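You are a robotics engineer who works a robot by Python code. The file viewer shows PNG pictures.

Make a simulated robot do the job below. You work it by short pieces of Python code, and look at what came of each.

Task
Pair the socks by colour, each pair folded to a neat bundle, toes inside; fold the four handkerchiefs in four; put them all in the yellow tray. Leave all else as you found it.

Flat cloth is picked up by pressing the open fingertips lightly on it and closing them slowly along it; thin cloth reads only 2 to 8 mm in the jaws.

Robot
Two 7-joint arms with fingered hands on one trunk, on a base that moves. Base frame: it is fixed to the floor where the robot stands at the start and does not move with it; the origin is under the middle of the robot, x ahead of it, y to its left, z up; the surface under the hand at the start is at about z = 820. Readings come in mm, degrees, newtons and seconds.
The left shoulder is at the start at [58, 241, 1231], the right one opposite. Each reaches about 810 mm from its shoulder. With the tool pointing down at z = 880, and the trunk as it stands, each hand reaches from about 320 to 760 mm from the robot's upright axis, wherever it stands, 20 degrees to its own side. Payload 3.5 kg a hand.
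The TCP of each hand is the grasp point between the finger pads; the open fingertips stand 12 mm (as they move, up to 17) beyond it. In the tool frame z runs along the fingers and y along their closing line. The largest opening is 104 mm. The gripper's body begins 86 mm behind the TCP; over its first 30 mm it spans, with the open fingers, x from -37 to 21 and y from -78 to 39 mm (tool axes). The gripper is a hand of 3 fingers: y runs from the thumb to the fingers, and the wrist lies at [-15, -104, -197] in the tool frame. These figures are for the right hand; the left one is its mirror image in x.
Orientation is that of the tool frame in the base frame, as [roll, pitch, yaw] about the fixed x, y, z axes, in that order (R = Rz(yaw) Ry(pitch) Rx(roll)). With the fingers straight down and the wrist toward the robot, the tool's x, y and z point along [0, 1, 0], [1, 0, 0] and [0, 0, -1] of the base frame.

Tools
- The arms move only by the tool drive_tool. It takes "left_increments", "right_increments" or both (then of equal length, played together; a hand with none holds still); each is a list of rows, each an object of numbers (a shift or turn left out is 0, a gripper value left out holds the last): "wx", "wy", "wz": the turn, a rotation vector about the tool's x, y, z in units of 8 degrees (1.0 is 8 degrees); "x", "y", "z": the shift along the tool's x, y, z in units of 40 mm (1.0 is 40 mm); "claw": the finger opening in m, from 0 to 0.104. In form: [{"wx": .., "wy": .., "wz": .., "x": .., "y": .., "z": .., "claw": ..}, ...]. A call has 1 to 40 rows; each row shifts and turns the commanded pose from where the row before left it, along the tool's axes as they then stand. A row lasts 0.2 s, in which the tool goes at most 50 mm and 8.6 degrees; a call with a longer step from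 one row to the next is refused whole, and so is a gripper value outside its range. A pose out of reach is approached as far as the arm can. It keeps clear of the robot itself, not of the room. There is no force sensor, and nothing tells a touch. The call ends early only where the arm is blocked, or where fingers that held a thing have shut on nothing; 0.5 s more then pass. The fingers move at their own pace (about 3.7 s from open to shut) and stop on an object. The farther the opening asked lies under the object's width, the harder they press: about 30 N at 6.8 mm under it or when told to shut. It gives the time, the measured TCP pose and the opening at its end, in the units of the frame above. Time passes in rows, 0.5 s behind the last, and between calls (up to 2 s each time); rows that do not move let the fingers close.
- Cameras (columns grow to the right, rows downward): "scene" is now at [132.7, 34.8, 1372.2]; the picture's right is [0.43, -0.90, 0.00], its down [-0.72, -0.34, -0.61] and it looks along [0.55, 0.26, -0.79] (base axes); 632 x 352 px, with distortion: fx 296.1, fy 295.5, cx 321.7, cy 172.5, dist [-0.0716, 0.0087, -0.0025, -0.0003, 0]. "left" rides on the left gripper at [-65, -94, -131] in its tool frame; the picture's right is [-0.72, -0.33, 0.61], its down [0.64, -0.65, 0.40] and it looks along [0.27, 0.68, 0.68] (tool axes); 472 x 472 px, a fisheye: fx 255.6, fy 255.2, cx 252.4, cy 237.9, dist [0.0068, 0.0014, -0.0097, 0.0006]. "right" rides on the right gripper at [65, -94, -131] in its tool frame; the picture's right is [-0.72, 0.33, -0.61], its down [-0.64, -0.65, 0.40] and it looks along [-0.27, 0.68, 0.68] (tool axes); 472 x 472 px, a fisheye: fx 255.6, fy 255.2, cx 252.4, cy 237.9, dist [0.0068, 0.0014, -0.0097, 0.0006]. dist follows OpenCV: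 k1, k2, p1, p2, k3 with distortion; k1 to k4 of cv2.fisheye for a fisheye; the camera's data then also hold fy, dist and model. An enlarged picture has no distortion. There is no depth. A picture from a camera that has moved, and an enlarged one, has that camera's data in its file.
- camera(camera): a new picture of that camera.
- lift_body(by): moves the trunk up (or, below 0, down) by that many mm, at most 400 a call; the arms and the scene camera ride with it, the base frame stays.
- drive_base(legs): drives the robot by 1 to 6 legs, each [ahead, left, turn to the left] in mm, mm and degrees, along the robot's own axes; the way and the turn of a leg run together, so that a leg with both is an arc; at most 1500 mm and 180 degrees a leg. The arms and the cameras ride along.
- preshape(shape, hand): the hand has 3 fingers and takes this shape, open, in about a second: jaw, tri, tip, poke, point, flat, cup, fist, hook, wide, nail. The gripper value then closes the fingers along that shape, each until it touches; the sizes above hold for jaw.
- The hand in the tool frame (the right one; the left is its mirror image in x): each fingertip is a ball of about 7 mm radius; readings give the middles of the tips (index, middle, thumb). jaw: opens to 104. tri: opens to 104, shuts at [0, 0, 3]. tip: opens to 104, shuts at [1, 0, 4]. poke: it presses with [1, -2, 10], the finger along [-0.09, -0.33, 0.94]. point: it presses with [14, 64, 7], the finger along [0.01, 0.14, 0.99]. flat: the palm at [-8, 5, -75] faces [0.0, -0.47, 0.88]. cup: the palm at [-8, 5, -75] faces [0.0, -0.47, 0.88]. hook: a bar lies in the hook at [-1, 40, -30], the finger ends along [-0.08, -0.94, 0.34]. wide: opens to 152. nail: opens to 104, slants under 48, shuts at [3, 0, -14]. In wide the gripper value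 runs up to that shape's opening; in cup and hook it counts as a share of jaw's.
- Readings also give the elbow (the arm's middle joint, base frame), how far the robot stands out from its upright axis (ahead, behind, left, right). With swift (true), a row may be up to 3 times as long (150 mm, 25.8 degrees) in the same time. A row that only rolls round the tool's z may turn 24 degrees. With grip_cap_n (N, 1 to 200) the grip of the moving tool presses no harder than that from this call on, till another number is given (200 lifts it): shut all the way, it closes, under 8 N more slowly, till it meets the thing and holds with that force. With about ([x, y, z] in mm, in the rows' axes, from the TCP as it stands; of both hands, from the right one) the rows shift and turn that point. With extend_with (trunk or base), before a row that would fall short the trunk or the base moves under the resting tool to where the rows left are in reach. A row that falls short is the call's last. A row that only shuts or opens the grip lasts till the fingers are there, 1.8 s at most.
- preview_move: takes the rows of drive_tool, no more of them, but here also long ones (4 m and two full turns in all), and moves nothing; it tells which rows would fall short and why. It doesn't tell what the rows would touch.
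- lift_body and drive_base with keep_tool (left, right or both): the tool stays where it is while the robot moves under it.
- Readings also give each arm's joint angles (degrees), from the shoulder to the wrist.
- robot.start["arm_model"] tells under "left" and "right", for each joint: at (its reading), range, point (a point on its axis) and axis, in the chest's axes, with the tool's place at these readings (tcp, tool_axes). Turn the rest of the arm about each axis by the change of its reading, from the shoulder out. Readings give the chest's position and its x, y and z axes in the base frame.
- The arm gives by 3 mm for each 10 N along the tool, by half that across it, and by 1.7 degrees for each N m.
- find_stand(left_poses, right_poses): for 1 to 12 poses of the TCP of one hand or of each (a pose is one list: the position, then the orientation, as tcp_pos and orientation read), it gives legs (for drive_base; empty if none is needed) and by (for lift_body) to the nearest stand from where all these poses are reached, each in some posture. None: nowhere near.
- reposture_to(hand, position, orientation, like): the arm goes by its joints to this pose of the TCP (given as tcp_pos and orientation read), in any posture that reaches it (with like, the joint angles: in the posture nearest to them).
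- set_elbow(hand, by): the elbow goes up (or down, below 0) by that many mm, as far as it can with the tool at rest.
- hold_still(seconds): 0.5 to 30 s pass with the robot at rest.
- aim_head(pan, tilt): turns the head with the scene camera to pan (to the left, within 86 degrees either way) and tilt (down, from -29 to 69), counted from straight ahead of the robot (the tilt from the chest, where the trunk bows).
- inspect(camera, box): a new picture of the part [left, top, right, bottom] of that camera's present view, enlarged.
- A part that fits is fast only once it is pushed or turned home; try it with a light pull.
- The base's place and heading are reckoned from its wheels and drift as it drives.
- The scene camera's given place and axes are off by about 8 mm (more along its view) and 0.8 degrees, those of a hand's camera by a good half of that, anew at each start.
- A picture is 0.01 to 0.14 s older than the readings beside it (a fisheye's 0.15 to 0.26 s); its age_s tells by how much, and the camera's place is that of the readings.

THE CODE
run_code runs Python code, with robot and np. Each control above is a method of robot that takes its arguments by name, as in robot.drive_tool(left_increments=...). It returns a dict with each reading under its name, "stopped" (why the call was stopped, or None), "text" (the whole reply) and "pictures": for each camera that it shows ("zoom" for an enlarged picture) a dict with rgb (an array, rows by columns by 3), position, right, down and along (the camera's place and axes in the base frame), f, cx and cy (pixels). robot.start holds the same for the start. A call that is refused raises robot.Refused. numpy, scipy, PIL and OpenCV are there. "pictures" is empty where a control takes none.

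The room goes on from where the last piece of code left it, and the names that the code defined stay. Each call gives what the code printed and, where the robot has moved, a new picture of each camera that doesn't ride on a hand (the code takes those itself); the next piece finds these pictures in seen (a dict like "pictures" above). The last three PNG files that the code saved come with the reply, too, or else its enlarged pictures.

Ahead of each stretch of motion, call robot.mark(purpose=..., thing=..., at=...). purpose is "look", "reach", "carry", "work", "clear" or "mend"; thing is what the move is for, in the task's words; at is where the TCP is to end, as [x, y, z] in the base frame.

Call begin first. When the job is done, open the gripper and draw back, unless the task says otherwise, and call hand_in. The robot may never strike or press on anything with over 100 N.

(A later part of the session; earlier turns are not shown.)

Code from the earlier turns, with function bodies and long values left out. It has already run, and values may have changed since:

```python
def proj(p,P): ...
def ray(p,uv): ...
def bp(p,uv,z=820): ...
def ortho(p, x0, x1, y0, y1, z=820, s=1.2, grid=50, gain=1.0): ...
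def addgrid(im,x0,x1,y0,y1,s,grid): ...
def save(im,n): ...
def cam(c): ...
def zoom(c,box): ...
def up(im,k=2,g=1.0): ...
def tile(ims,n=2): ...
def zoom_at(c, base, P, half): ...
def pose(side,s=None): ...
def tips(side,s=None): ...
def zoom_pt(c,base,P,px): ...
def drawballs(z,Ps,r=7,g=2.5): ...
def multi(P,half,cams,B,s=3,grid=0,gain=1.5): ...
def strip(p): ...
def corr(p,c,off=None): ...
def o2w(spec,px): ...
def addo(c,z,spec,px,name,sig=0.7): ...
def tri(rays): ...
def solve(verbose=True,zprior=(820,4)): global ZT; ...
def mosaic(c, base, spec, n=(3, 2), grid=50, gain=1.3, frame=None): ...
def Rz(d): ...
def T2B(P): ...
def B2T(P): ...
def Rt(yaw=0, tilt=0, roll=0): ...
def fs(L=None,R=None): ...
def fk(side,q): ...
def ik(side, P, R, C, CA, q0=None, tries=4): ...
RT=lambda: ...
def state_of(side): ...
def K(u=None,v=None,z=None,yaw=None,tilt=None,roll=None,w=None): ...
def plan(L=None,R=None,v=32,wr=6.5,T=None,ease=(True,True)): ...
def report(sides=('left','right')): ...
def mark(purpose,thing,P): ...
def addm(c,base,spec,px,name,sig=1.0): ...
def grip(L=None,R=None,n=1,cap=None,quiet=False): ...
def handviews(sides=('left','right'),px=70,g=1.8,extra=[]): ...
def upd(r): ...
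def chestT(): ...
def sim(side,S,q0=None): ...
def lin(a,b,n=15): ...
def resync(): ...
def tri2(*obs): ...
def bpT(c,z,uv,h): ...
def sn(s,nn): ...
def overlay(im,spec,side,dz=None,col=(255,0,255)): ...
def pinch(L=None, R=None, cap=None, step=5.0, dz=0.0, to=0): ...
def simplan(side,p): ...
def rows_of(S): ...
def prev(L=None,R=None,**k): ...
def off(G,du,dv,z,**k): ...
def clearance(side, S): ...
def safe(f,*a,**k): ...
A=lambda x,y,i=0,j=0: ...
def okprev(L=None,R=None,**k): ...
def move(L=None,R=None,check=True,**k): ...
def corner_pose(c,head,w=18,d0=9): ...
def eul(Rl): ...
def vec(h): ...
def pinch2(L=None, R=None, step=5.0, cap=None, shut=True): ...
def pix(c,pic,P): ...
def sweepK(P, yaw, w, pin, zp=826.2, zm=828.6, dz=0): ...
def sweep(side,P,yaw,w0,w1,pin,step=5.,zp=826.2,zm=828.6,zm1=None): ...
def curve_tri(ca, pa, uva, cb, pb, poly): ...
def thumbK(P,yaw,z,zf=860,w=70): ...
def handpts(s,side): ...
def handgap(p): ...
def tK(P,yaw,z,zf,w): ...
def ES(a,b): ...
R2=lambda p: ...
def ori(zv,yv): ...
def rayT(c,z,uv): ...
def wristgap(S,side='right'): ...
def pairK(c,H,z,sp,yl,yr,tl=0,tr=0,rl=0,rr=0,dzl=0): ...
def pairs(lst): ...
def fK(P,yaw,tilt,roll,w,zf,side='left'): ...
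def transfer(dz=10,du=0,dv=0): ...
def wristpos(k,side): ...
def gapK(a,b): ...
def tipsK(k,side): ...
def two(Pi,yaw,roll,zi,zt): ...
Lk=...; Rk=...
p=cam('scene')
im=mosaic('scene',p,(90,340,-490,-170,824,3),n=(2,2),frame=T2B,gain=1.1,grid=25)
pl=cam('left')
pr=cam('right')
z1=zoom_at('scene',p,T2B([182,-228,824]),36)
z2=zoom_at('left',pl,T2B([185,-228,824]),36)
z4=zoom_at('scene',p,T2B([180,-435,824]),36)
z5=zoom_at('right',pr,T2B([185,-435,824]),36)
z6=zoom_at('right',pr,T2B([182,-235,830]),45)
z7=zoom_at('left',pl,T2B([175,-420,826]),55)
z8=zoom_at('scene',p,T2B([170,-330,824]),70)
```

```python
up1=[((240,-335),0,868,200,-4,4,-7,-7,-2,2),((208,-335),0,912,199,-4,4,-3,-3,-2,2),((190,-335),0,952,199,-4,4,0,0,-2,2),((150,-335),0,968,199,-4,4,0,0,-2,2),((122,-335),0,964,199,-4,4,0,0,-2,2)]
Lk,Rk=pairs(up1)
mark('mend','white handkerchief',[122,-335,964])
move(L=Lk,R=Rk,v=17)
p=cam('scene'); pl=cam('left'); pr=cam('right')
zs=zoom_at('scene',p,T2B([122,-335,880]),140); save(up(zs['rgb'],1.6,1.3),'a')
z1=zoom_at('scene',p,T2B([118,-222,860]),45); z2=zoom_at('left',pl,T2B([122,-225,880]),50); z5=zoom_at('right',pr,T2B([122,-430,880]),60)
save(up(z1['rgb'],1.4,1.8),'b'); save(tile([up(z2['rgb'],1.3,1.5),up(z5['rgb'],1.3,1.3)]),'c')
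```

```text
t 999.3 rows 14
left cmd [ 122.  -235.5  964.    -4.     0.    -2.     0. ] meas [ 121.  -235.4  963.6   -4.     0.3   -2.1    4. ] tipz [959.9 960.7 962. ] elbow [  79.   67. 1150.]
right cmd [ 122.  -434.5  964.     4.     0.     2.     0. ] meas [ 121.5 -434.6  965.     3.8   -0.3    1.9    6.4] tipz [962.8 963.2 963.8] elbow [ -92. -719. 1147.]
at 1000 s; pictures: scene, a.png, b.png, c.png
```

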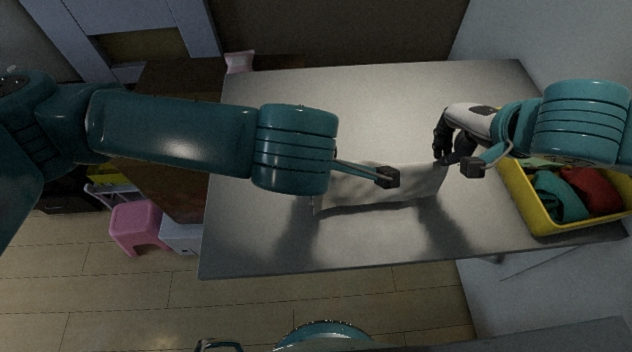

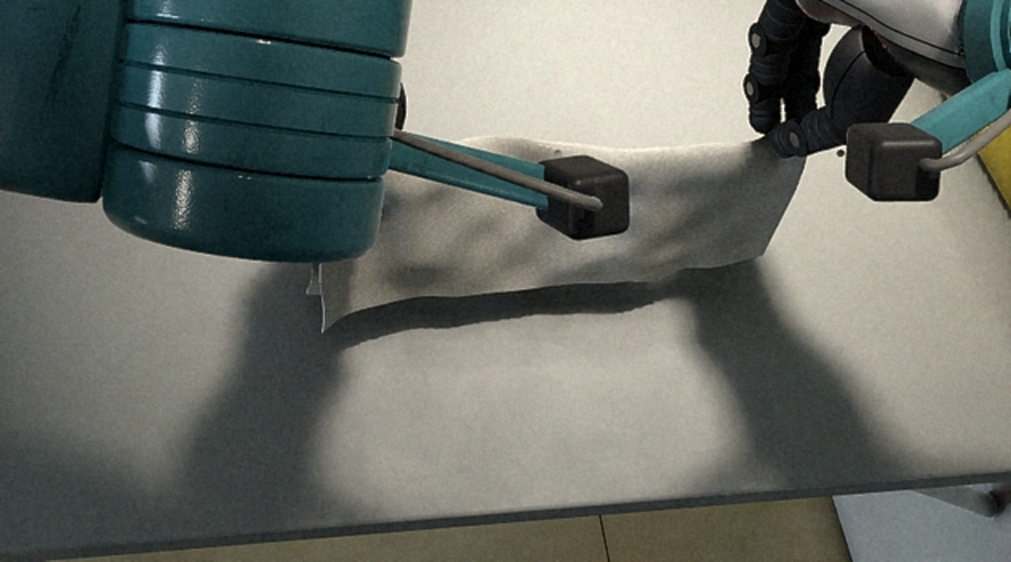

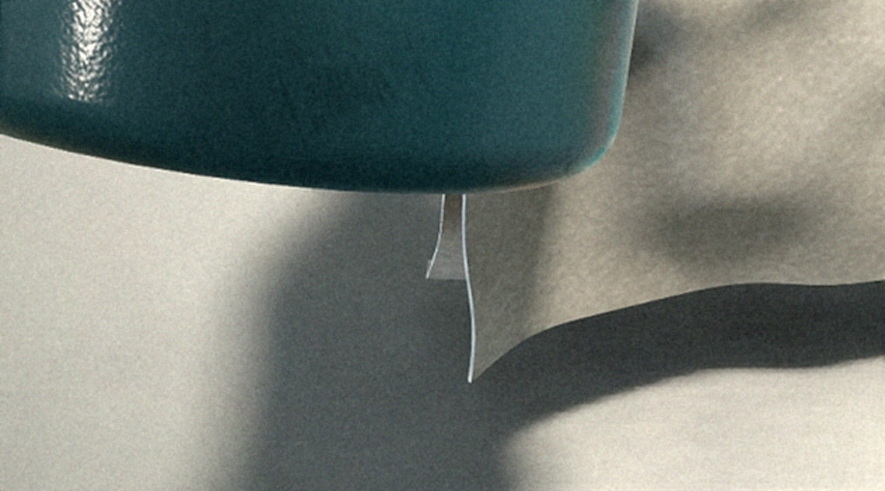

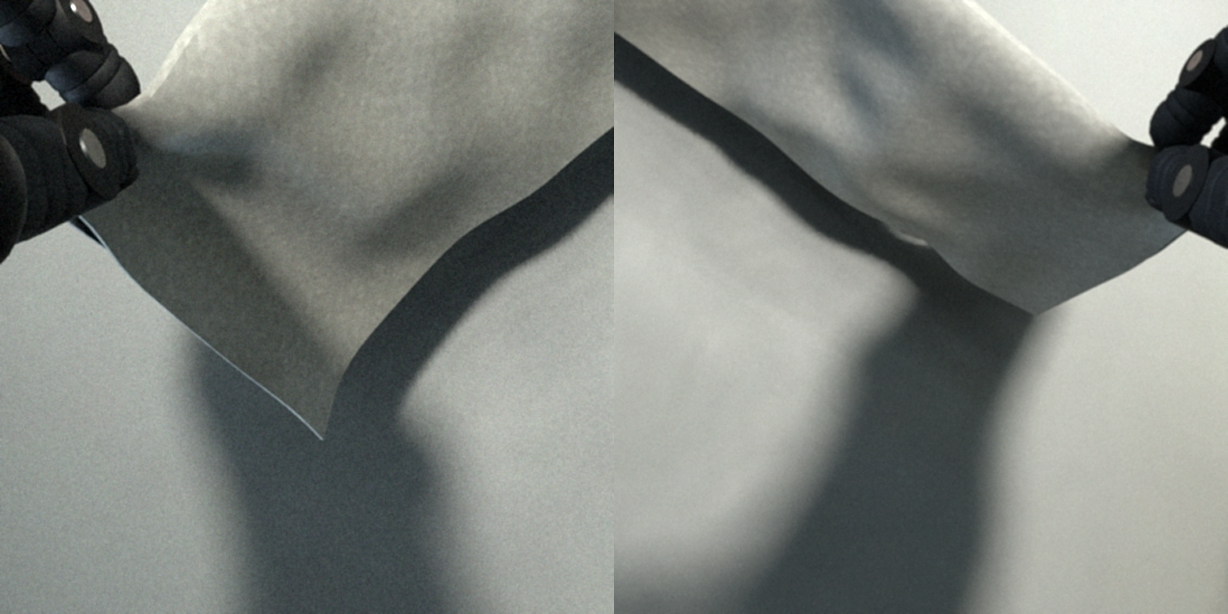

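```python
Lk,Rk=pairs([((136,-335),0,944,200,-4,4,0,0,-2,2),((152,-335),0,920,200,-4,4,-1,-1,-2,2),((180,-335),0,887,201,-4,4,-4,-4,-2,2),((216,-335),0,857,201,-4,4,-8,-8,-2,2),((246,-335),0,839,201,-4,4,-10,-10,-2,2),((249,-335),0,835,201,-4,4,-10,-10,-2,2)])
mark('work','white handkerchief',[249,-335,835])
move(L=Lk,R=Rk,v=17)
pinch2(L=(-1,26),R=(-1,26))
p=cam('scene'); im=mosaic('scene',p,(90,340,-490,-170,824,3),n=(2,2),frame=T2B,gain=1.1,grid=25); save(im,'a')
pl=cam('left'); pr=cam('right'); save(tile([up(pl['rgb'],1.5,1.1),up(pr['rgb'],1.5,1.1)]),'b')
```

```text
t 1002.7 rows 13
left cmd [ 249.  -234.5  835.    -4.   -10.    -2.     0. ] meas [ 248.3 -234.9  834.8   -4.1   -9.7   -1.9    3.8] tipz [829.9 830.7 833.7] elbow [  68.   39. 1114.]
right cmd [ 249.  -435.5  835.     4.   -10.     2.     0. ] meas [ 247.9 -435.2  835.9    4.   -10.1    1.9    6.4] tipz [832.1 832.9 835.2] elbow [ -24. -646. 1093.]
t 1004.3
left cmd [ 262.  -235.4  835.    -4.   -10.    -2.    26. ] meas [ 261.3 -235.2  835.1   -4.1   -9.6   -1.9   25.8] tipz [828.5 827.4 835.9] elbow [  68.   33. 1115.]
right cmd [ 262.  -434.6  835.     4.   -10.     2.    26. ] meas [ 261.3 -434.6  835.8    4.   -10.1    1.9   23.6] tipz [828.4 828.3 836.3] elbow [ -17. -639. 1092.]
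at 1004 s; pictures: scene, a.png, b.png
```

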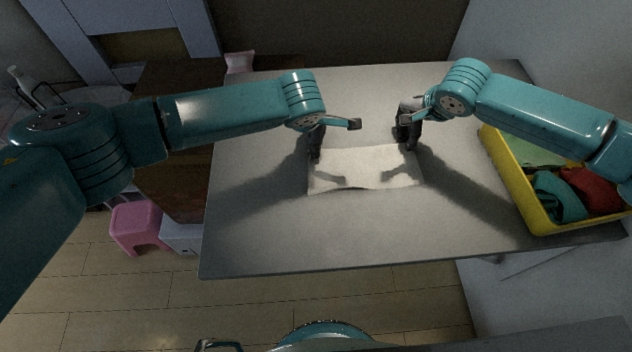

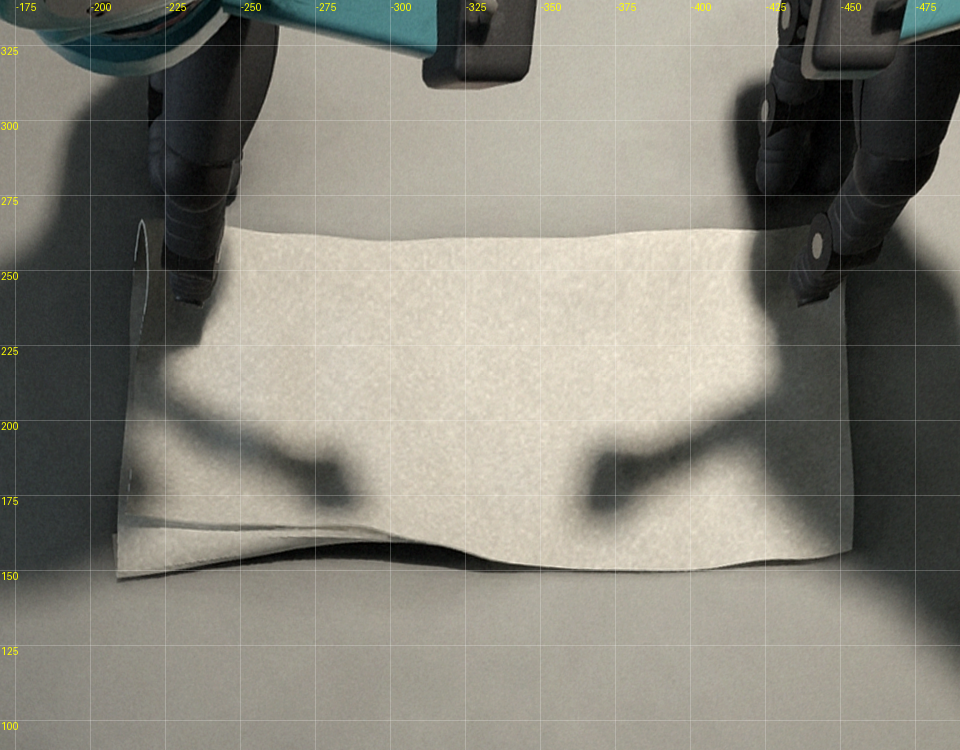

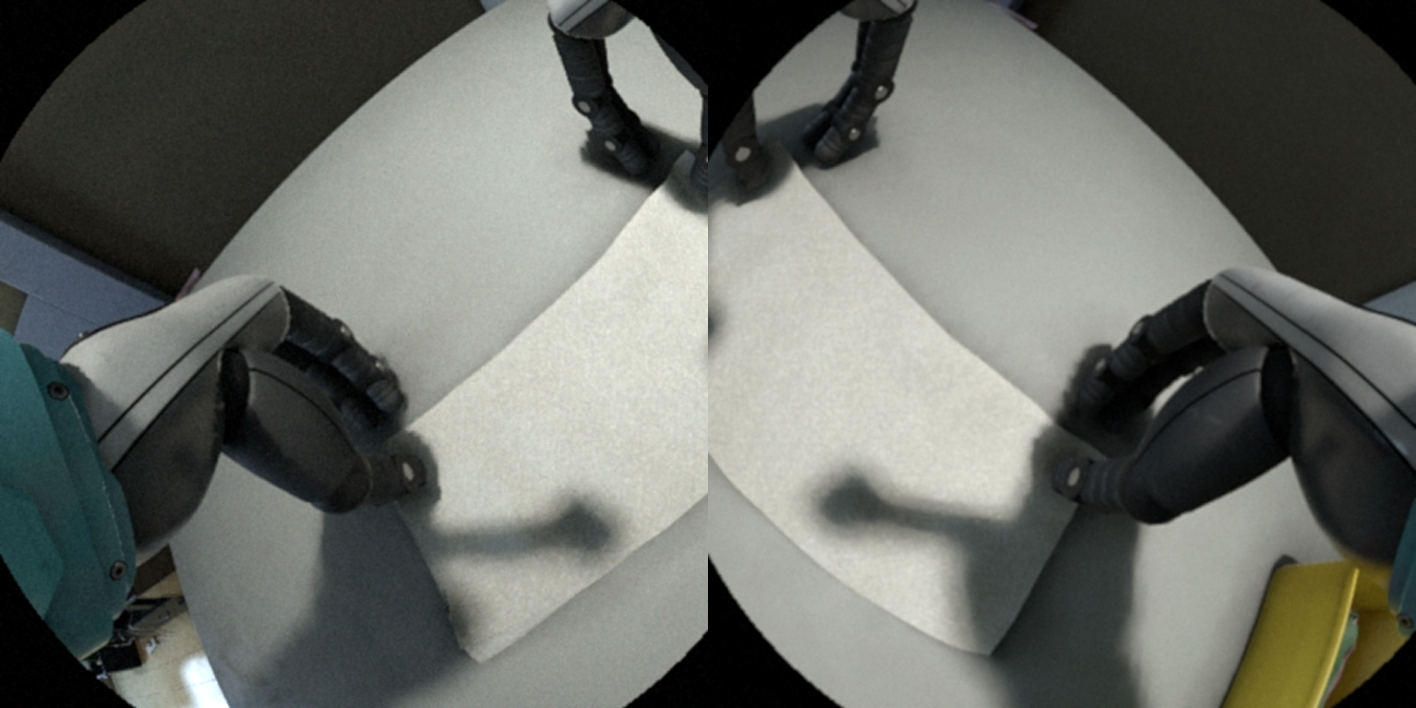

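```python
La=[K(268,-234,866,-5,-8,-2,40),K(235,-170,905,-14,-3,0,60),K(195,-120,935,-22,0,0,60),K(190,-115,938,-22,0,0,60)]
Ra=[K(268,-433,866,8,-8,2,58),K(256,-385,880,48,-2,0,58),K(245,-338,862,86,1.5,0,58),K(245,-336,848,90,1.5,0,58)]
pp=plan(L=La,R=Ra,v=28); print(handgap(pp).min(), wristgap(pp['right'][1]).min())
mark('reach','white handkerchief',[245,-336,831])
try: move(L=La,R=Ra,v=28,wr=7.5)
except RuntimeError as e:
    print(e); resync()
p=cam('scene'); im=mosaic('scene',p,(90,340,-490,-170,826,3),n=(2,2),frame=T2B,gain=1.1,grid=25); save(im,'a')
z=zoom_at('scene',p,T2B([215,-725,855]),120); save(up(z['rgb'],1.5,1.5),'b'); print(B2T(tips('right')).round(1))
```

```text
38.0 126.0
t 1007.9 rows 15
left cmd [ 190. -115.  938.  -22.    0.    0.   60.] meas [ 189.2 -115.2  938.2  -21.7    0.1    0.3   59.2] tipz [934.3 934.7 935.3] elbow [  28.  205. 1175.]
right cmd [ 245.  -336.   848.    90.     1.5    0.    58. ] meas [ 243.7 -336.1  849.2   90.     1.6    0.2   56. ] tipz [845.7 845.9 845.3] elbow [  23. -586. 1095.]
[[ 237.9 -300.2  845.7]
 [ 253.9 -299.5  845.9]
 [ 243.8 -373.3  845.3]]
at 1008 s; pictures: scene, a.png, b.png
```

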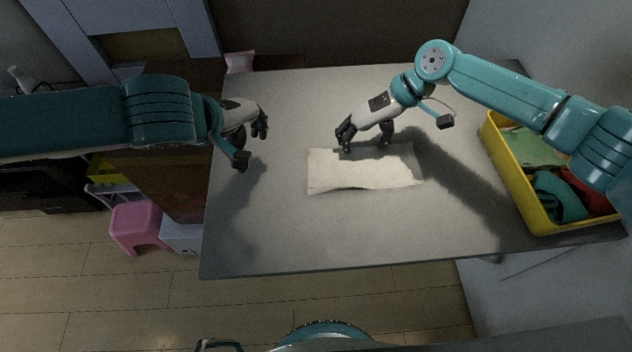

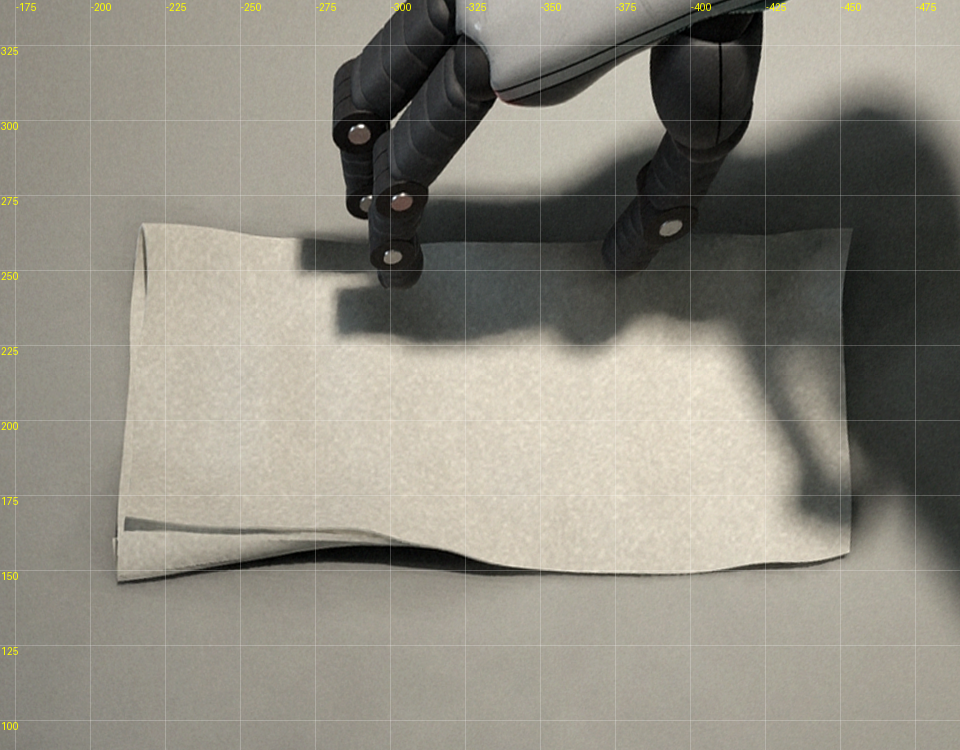

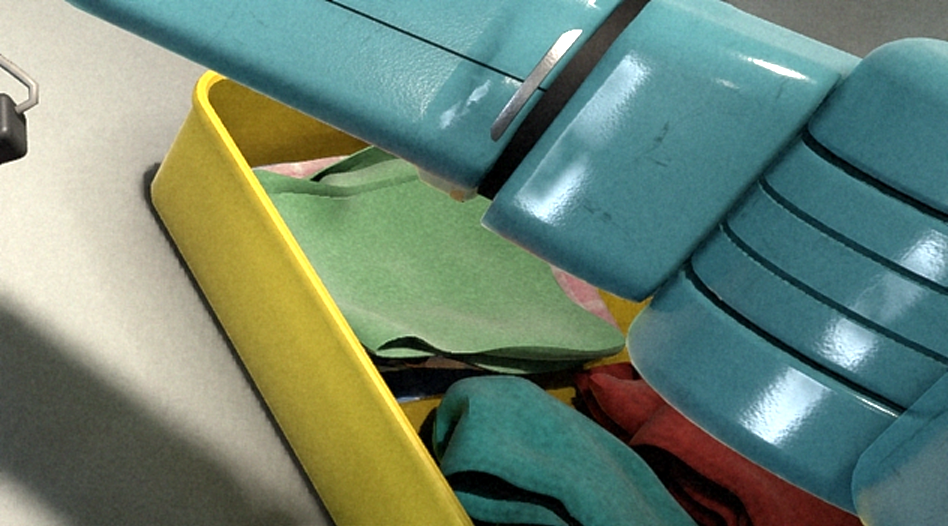

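```python
move(R=[K(244,-338,831,90,1.5,0,58)],v=10)
mark('work','white handkerchief',[244,-338,831])
pinch(R=0,cap=14,step=4)
p=cam('scene'); im=mosaic('scene',p,(90,340,-490,-170,826,3),n=(2,2),frame=T2B,gain=1.1,grid=25); save(im,'a')
pr=cam('right'); pl=cam('left'); save(tile([up(pl['rgb'],1.5,1.1),up(pr['rgb'],1.5,1.1)]),'b')
```

```text
t 1009.2 rows 4
right cmd [ 244.  -338.   831.    90.     1.5    0.    58. ] meas [ 245.2 -337.5  833.4   89.8    1.4    0.1   56.2] tipz [829.8 830.  829.6] elbow [  23. -581. 1088.]
t 1013.8
right cmd [ 244.  -338.   831.    90.     1.5    0.     0. ] meas [ 244.9 -338.2  831.6   89.8    1.6    0.1   11. ] tipz [829.2 830.6 831. ] elbow [  22. -581. 1087.]
at 1014 s; pictures: scene, a.png, b.png
```

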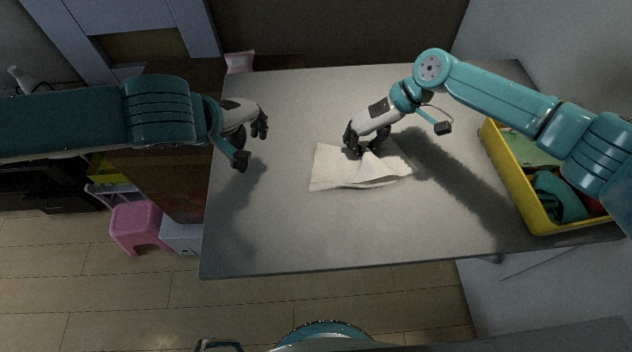

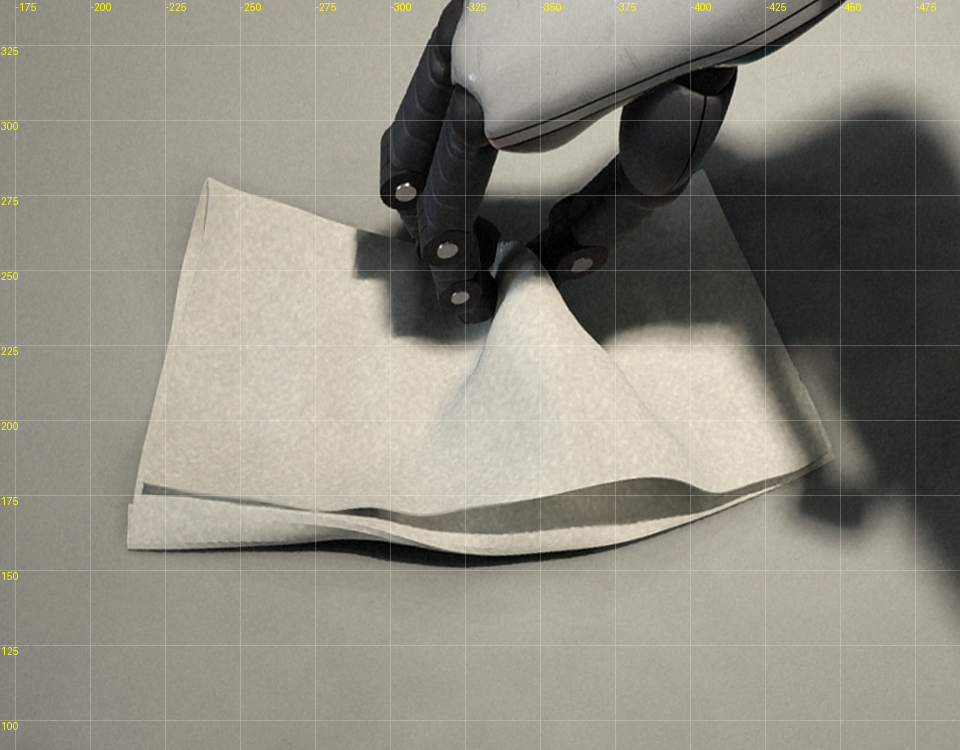

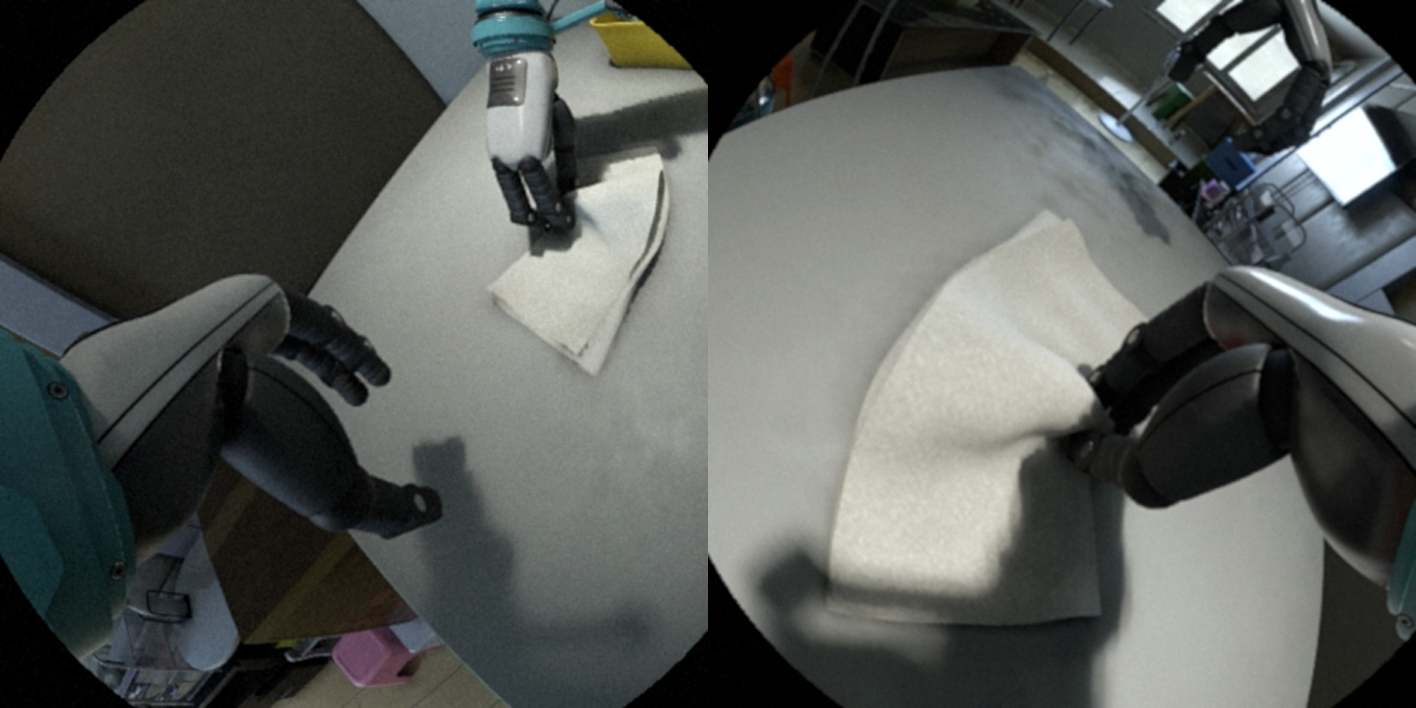

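```python
im=mosaic('right',pr,(130,310,-470,-280,826,3),n=(2,2),frame=T2B,gain=1.1,grid=25); save(im,'c')
mark('work','white handkerchief',[240,-338,888])
move(R=[K(240,-338,888,90,1,0)],v=11)
p=cam('scene'); im=mosaic('scene',p,(110,340,-470,-190,826,3),n=(2,2),frame=T2B,gain=1.1,grid=25); save(im,'a')
pr=cam('right'); pl=cam('left'); zl=zoom_at('left',pl,T2B([215,-335,845]),110); zr=zoom_at('right',pr,T2B([215,-335,845]),110)
save(tile([up(zl['rgb'],1.5,1.1),up(zr['rgb'],1.5,1.1)]),'b')
```

```text
t 1015.6 rows 7
right cmd [ 240. -338.  888.   90.    1.    0.    0.] meas [ 240.2 -338.1  887.3   89.8    1.     0.2    6.4] tipz [883.6 883.9 886.2] elbow [  24. -601. 1113.]
at 1016 s; pictures: scene, c.png, a.png, b.png
```

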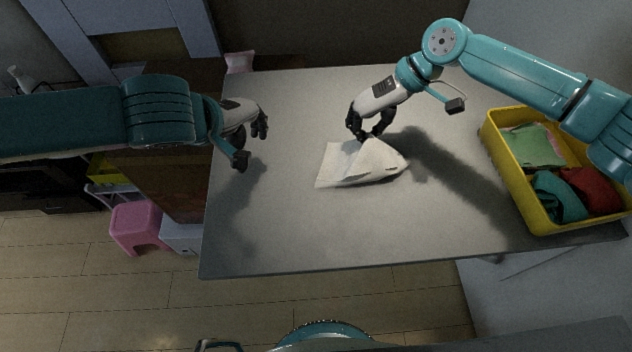

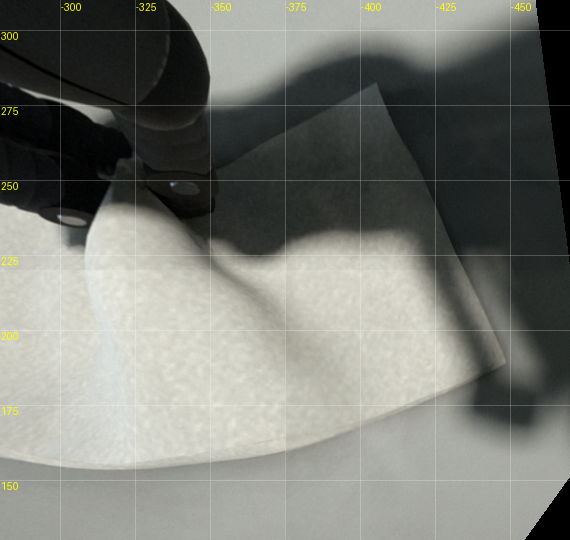

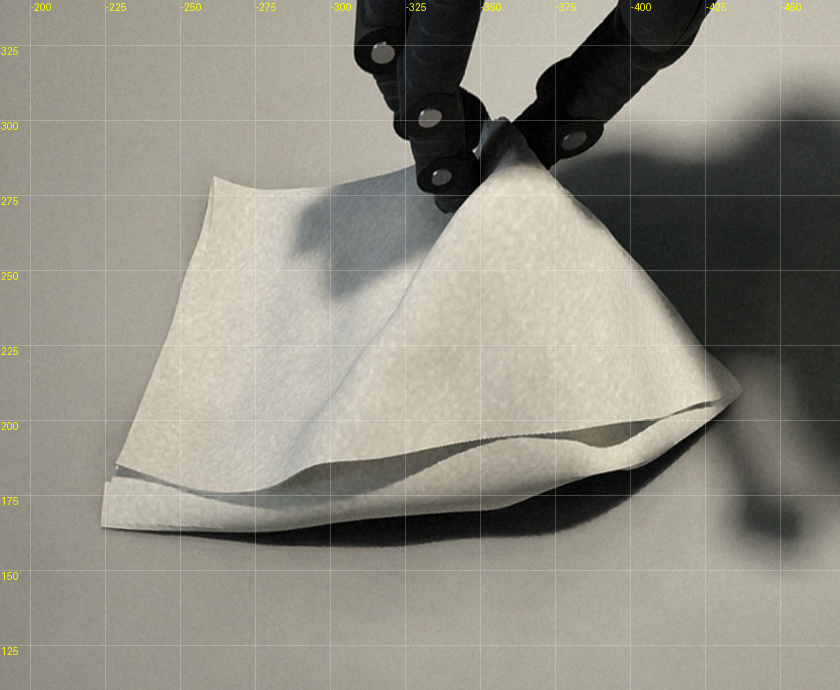

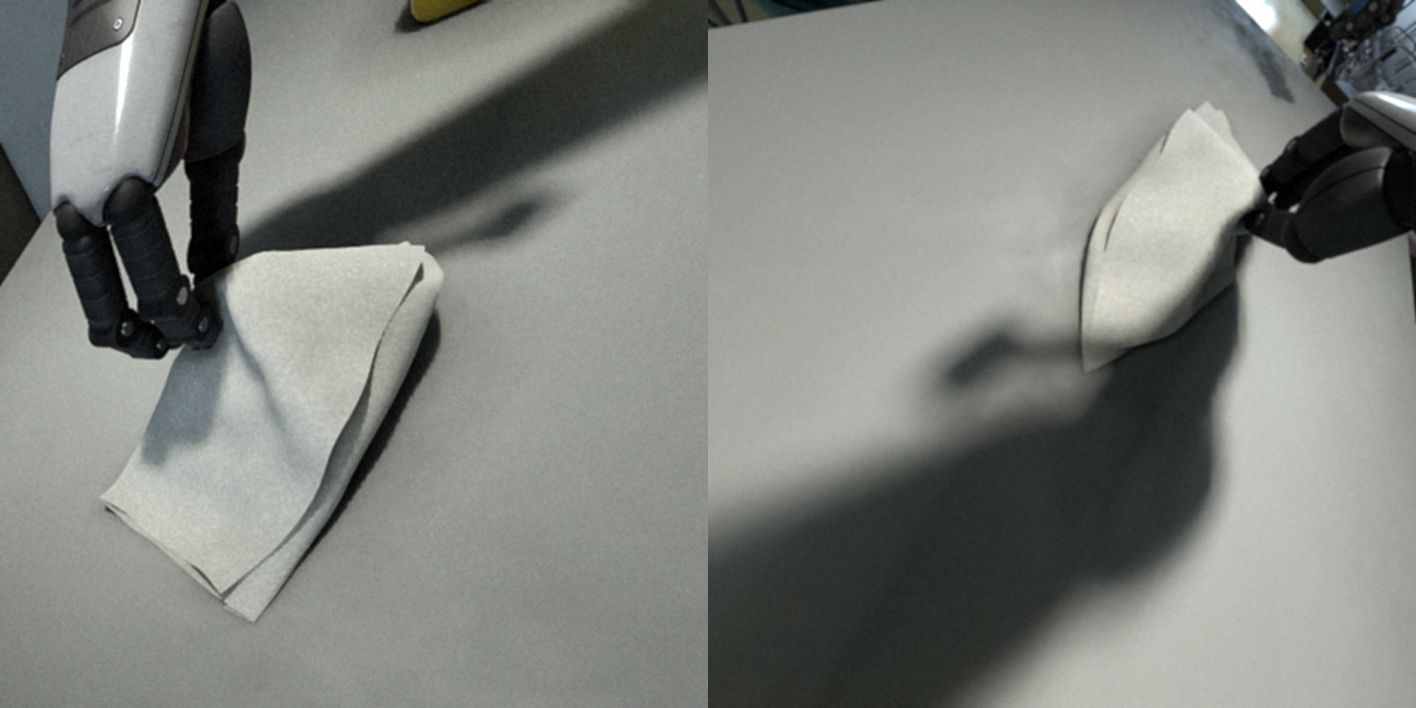

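```python
zr2=zoom_at('right',pr,T2B([255,-385,840]),60); save(up(zr2['rgb'],1.8,2.0),'a')
im=mosaic('right',pr,(140,320,-470,-280,824,3.4),n=(2,2),frame=T2B,gain=1.6,grid=25); save(im,'b')
zs=zoom_at('scene',p,T2B([230,-380,845]),70); save(up(zs['rgb'],1.8,2.2),'c')
```

```text
at 1016 s; pictures: a.png, b.png, c.png
```

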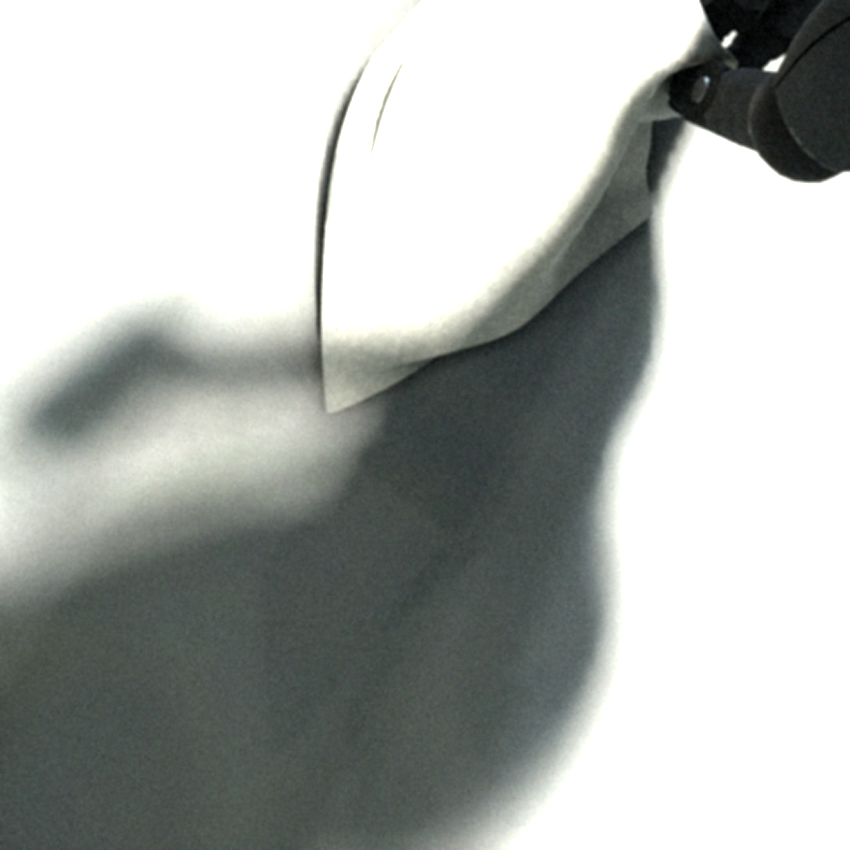

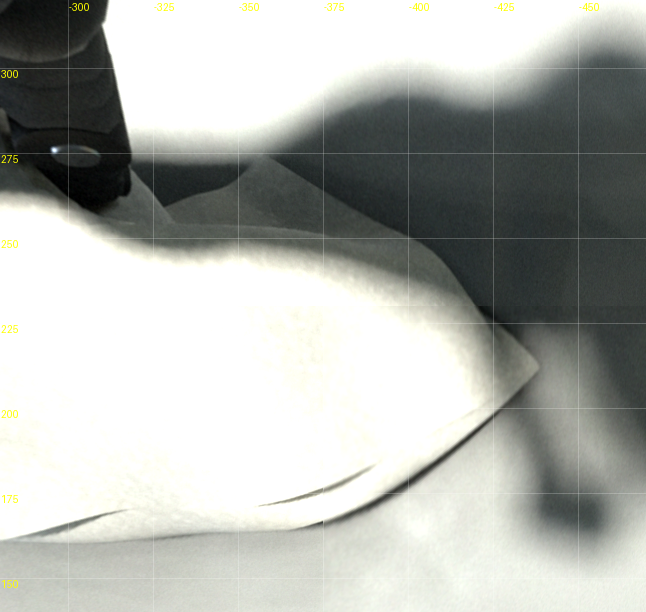

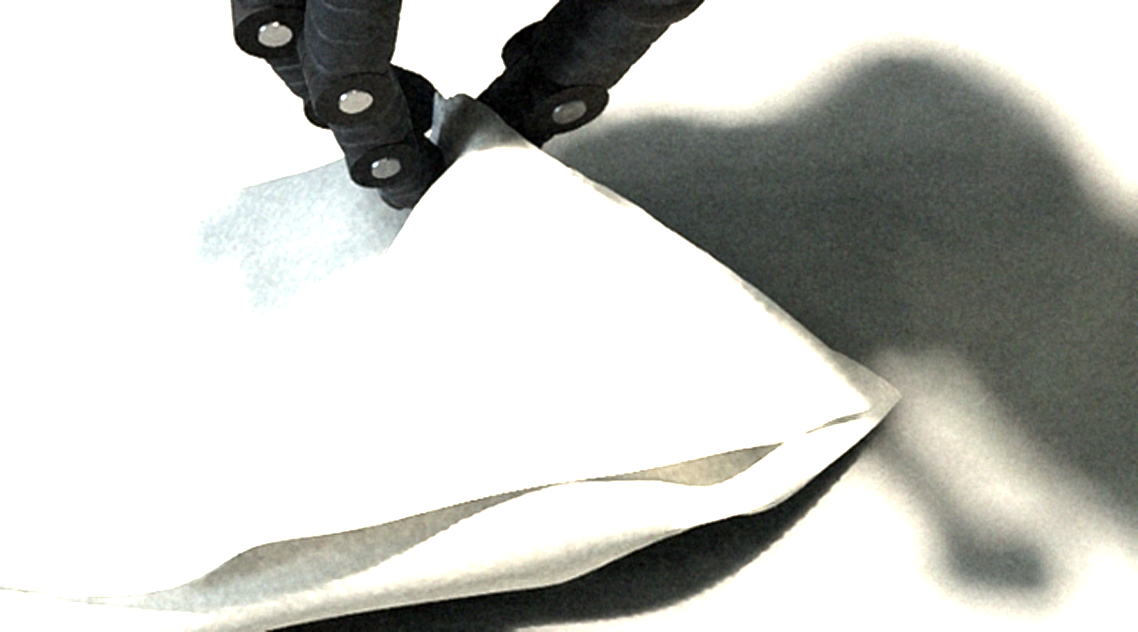

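```python
lH=K(173,-339,831.2,-84,2.2,14,58); print(tipsK(lH,'left'))
La=[K(150,-215,905,-55,1,6,58),K(148,-310,872,-78,2,12,58),K(166,-338,856,-84,2.2,14,58)]
Ra=[K(240,-338,886,90,1,2),K(241,-338,881,90,1,6),K(242,-338,878,90,1,8)]
prev(L=La+[lH],R=Ra+[Ra[-1]],v=26); print(handgap(plan(L=La+[lH],R=Ra+[Ra[-1]],v=26)))
```

```text
[[ 172.  -375.5  827.3]
 [ 188.4 -373.6  831. ]
 [ 169.8 -301.8  827. ]]
13 rows ['every row is in reach']
right max err 0.3 elbow v min -601.0 end [  39. -574. 1112.] q [ 69.  28. -72.  64. 104. -71. -63.]
[126. 115.  98.  79.  61.  48.  39.  37.  41.  48.  55.  51.  49.  46.]
at 1016 s; pictures: scene
```

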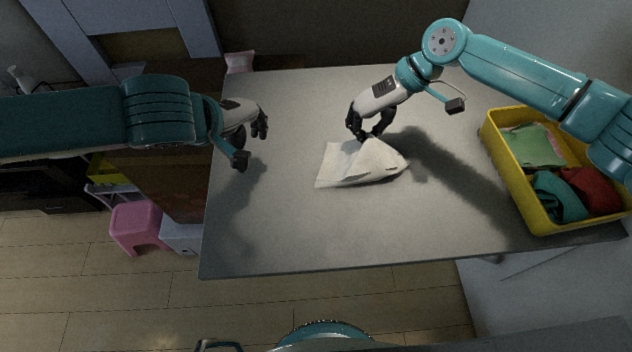

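```python
Ra=[K(240,-338,886,90,1,1),K(241,-338,881,90,1,3),K(242,-338,878,90,1,4)]
print(handgap(plan(L=La+[lH],R=Ra+[Ra[-1]],v=26)).min())
mark('reach','white handkerchief',lH)
move(L=La,R=Ra,v=26)
p=cam('scene'); pl=cam('left'); pr=cam('right')
a=mosaic('left',pl,(130,300,-460,-200,828,3.2),n=(2,2),frame=T2B,gain=1.1,grid=25); b=mosaic('right',pr,(130,300,-460,-200,828,3.2),n=(2,2),frame=T2B,gain=1.1,grid=25)
save(tile([a,b]),'a'); save(tile([up(pl['rgb'],1.5,1.1),up(pr['rgb'],1.5,1.1)]),'b'); print(B2T(tips('left')).round(1))
```

```text
36.0
t 1018.6 rows 12
left cmd [ 166.  -338.   856.   -84.     2.2   14.    58. ] meas [ 165.8 -338.6  856.2  -83.9    2.1   14.3   58. ] tipz [852.5 857.  852.7] elbow [  83.   22. 1159.]
right cmd [ 242. -338.  878.   90.    1.    4.    0.] meas [ 242.9 -337.4  877.6   89.8    0.9    3.9    5. ] tipz [874.3 874.6 875. ] elbow [  33. -586. 1110.]
[[ 164.4 -375.4  852.5]
 [ 181.1 -373.3  857. ]
 [ 162.4 -302.   852.7]]
at 1019 s; pictures: scene, a.png, b.png
```

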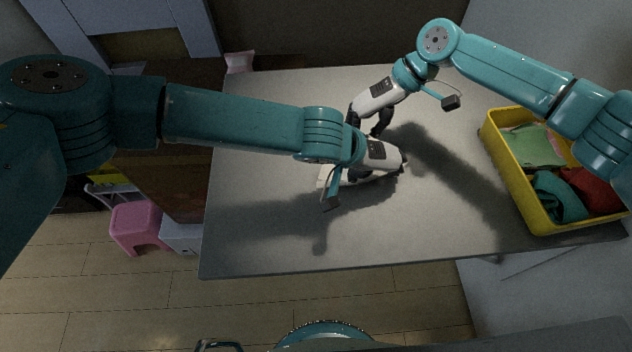

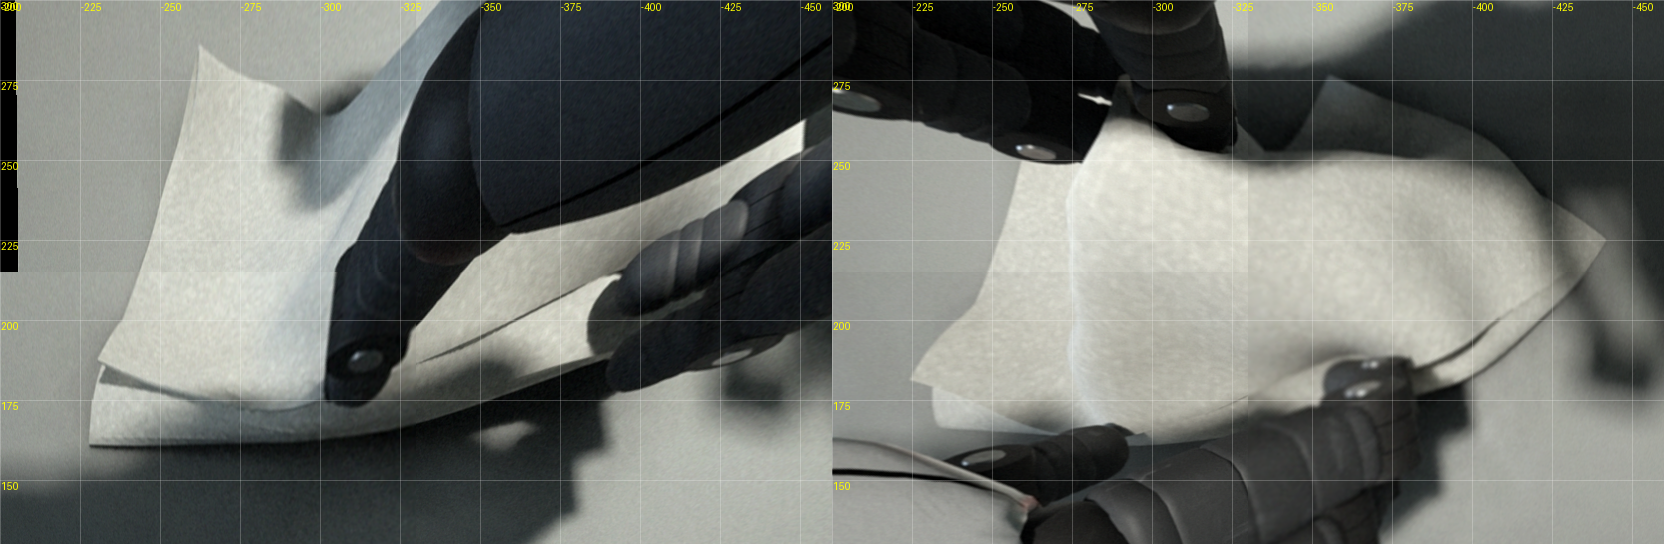

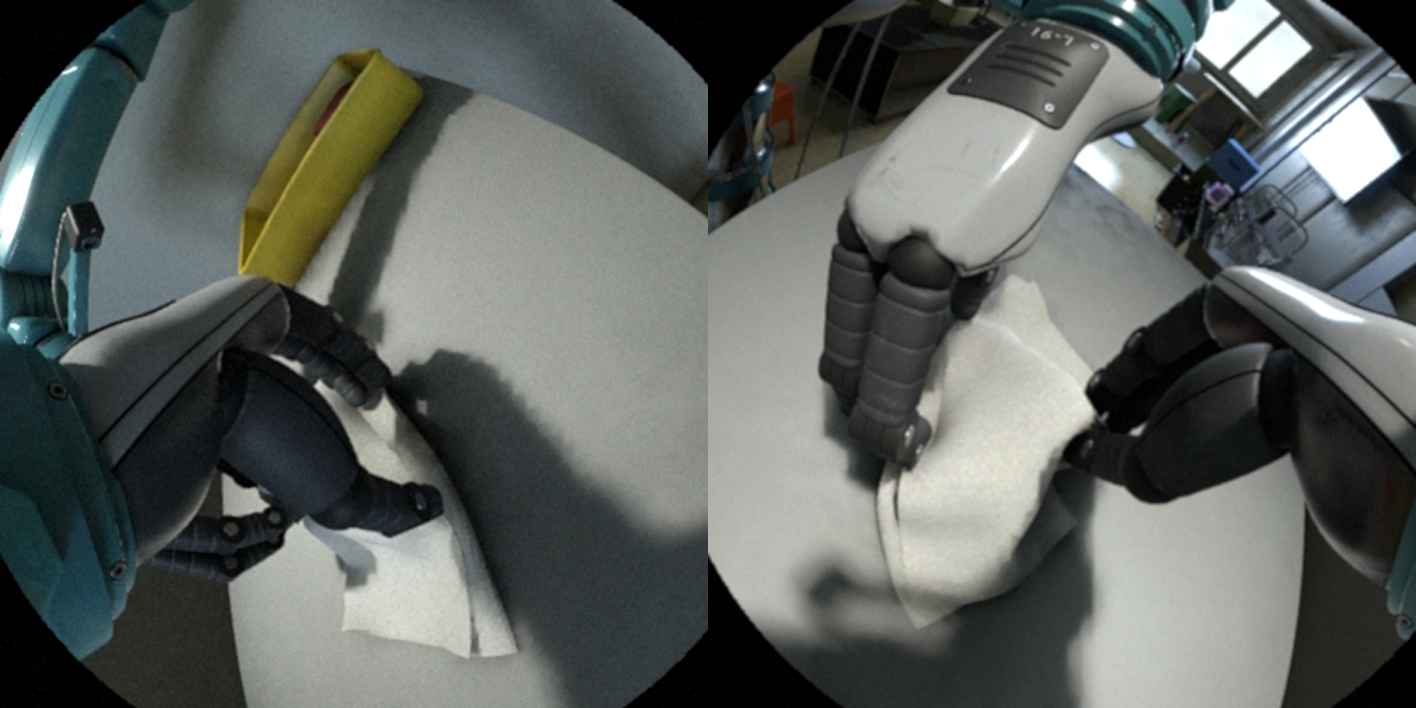

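```python
lH=K(180.5,-342,831.3,-74,2.6,18,58); print(tipsK(lH,'left'))
lU=list(lH); lU[2]=843
g=handgap(plan(L=[lU,lH],R=[K(242,-338,878,90,1,5)]*2,v=12)); print(g)
if g.min()>20:
    move(L=[lU,lH],R=[K(242,-338,878,90,1,5),K(242,-338,877,90,1,5)],v=12)
    pl=cam('left'); pr=cam('right'); save(tile([up(pl['rgb'],1.5,1.3),up(pr['rgb'],1.5,1.1)]),'a')
    mark('work','white handkerchief',lH)
    pinch(L=0,cap=14,step=4)
    pl=cam('left'); pr=cam('right'); save(tile([up(pl['rgb'],1.5,1.3),up(pr['rgb'],1.5,1.1)]),'b')
```

```text
[[ 186.2 -378.   827.3]
 [ 201.8 -373.3  832.1]
 [ 171.  -305.9  826.9]]
[47. 46. 41. 41. 42. 43.]
t 1020.0 rows 5
left cmd [ 180.5 -342.   831.3  -74.     2.6   18.    58. ] meas [ 179.6 -342.9  833.6  -73.9    2.6   18.2   58.2] tipz [829.8 835.5 828.1] elbow [  70.   12. 1119.]
right cmd [ 242. -338.  877.   90.    1.    5.    0.] meas [ 242.3 -337.8  877.5   89.8    1.     4.8    5. ] tipz [874.3 874.3 874.9] elbow [  33. -583. 1110.]
STOPPED stopped in row 16 (left hand): the held thing left the tool; the commanded pose is now the measured one
t 1027.2
left cmd [ 180.5 -342.   831.3  -74.     2.6   18.     0. ] meas [ 180.4 -342.8  834.1  -74.     3.    18.1    0. ] tipz [829.4 833.1 831.3] elbow [  71.   14. 1119.]
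t: 1027.2
left_tcp_pos: [555.9, 225.3, 834.1]
left_orientation: [176.8, -18.1, 32.8]
left_width: 0.0
left_shape: jaw
left_fingertips: [[-4.0, 4.4, 3.9], [10.2, 1.0, 4.4], [2.4, -3.7, 3.5]]
left_joint angles: [76.0, 2.7, -107.1, 84.9, 32.2, -40.5, 31.7]
left_elbow: [353.0, 539.0, 1119.0]
right_tcp_pos: [614.4, 247.1, 877.2]
right_orientation: [179.0, -4.9, -164.3]
right_width: 5.0
right_shape: jaw
right_fingertips: [[5.9, 9.5, 3.9], [-9.7, 7.6, 2.5], [0.8, -7.3, 2.5]]
right_joint angles: [68.0, 30.5, -71.6, 68.6, 102.2, -67.7, -61.9]
right_elbow: [480.0, -46.0, 1110.0]
left joints allow a turn about the tool's z of: [20.0, -80.0]
trunk travel left (down, up): [-327.0, 427.0]
robot x, y, heading: [90.3, 226.9, 15.7]
stands out: [590.0, 240.0, 300.0, 440.0]
chest position: [124.5, 238.5, 1233.0]
chest axes: [[0.9572, 0.2689, -0.1067], [-0.2705, 0.9627, 0.0], [0.1028, 0.0289, 0.9943]]
head pan, tilt: [-5.0, 57.9]
stopped in row 16 (left hand): the held thing left the tool; the commanded pose is now the measured one
at 1027 s; pictures: scene, a.png, b.png
```

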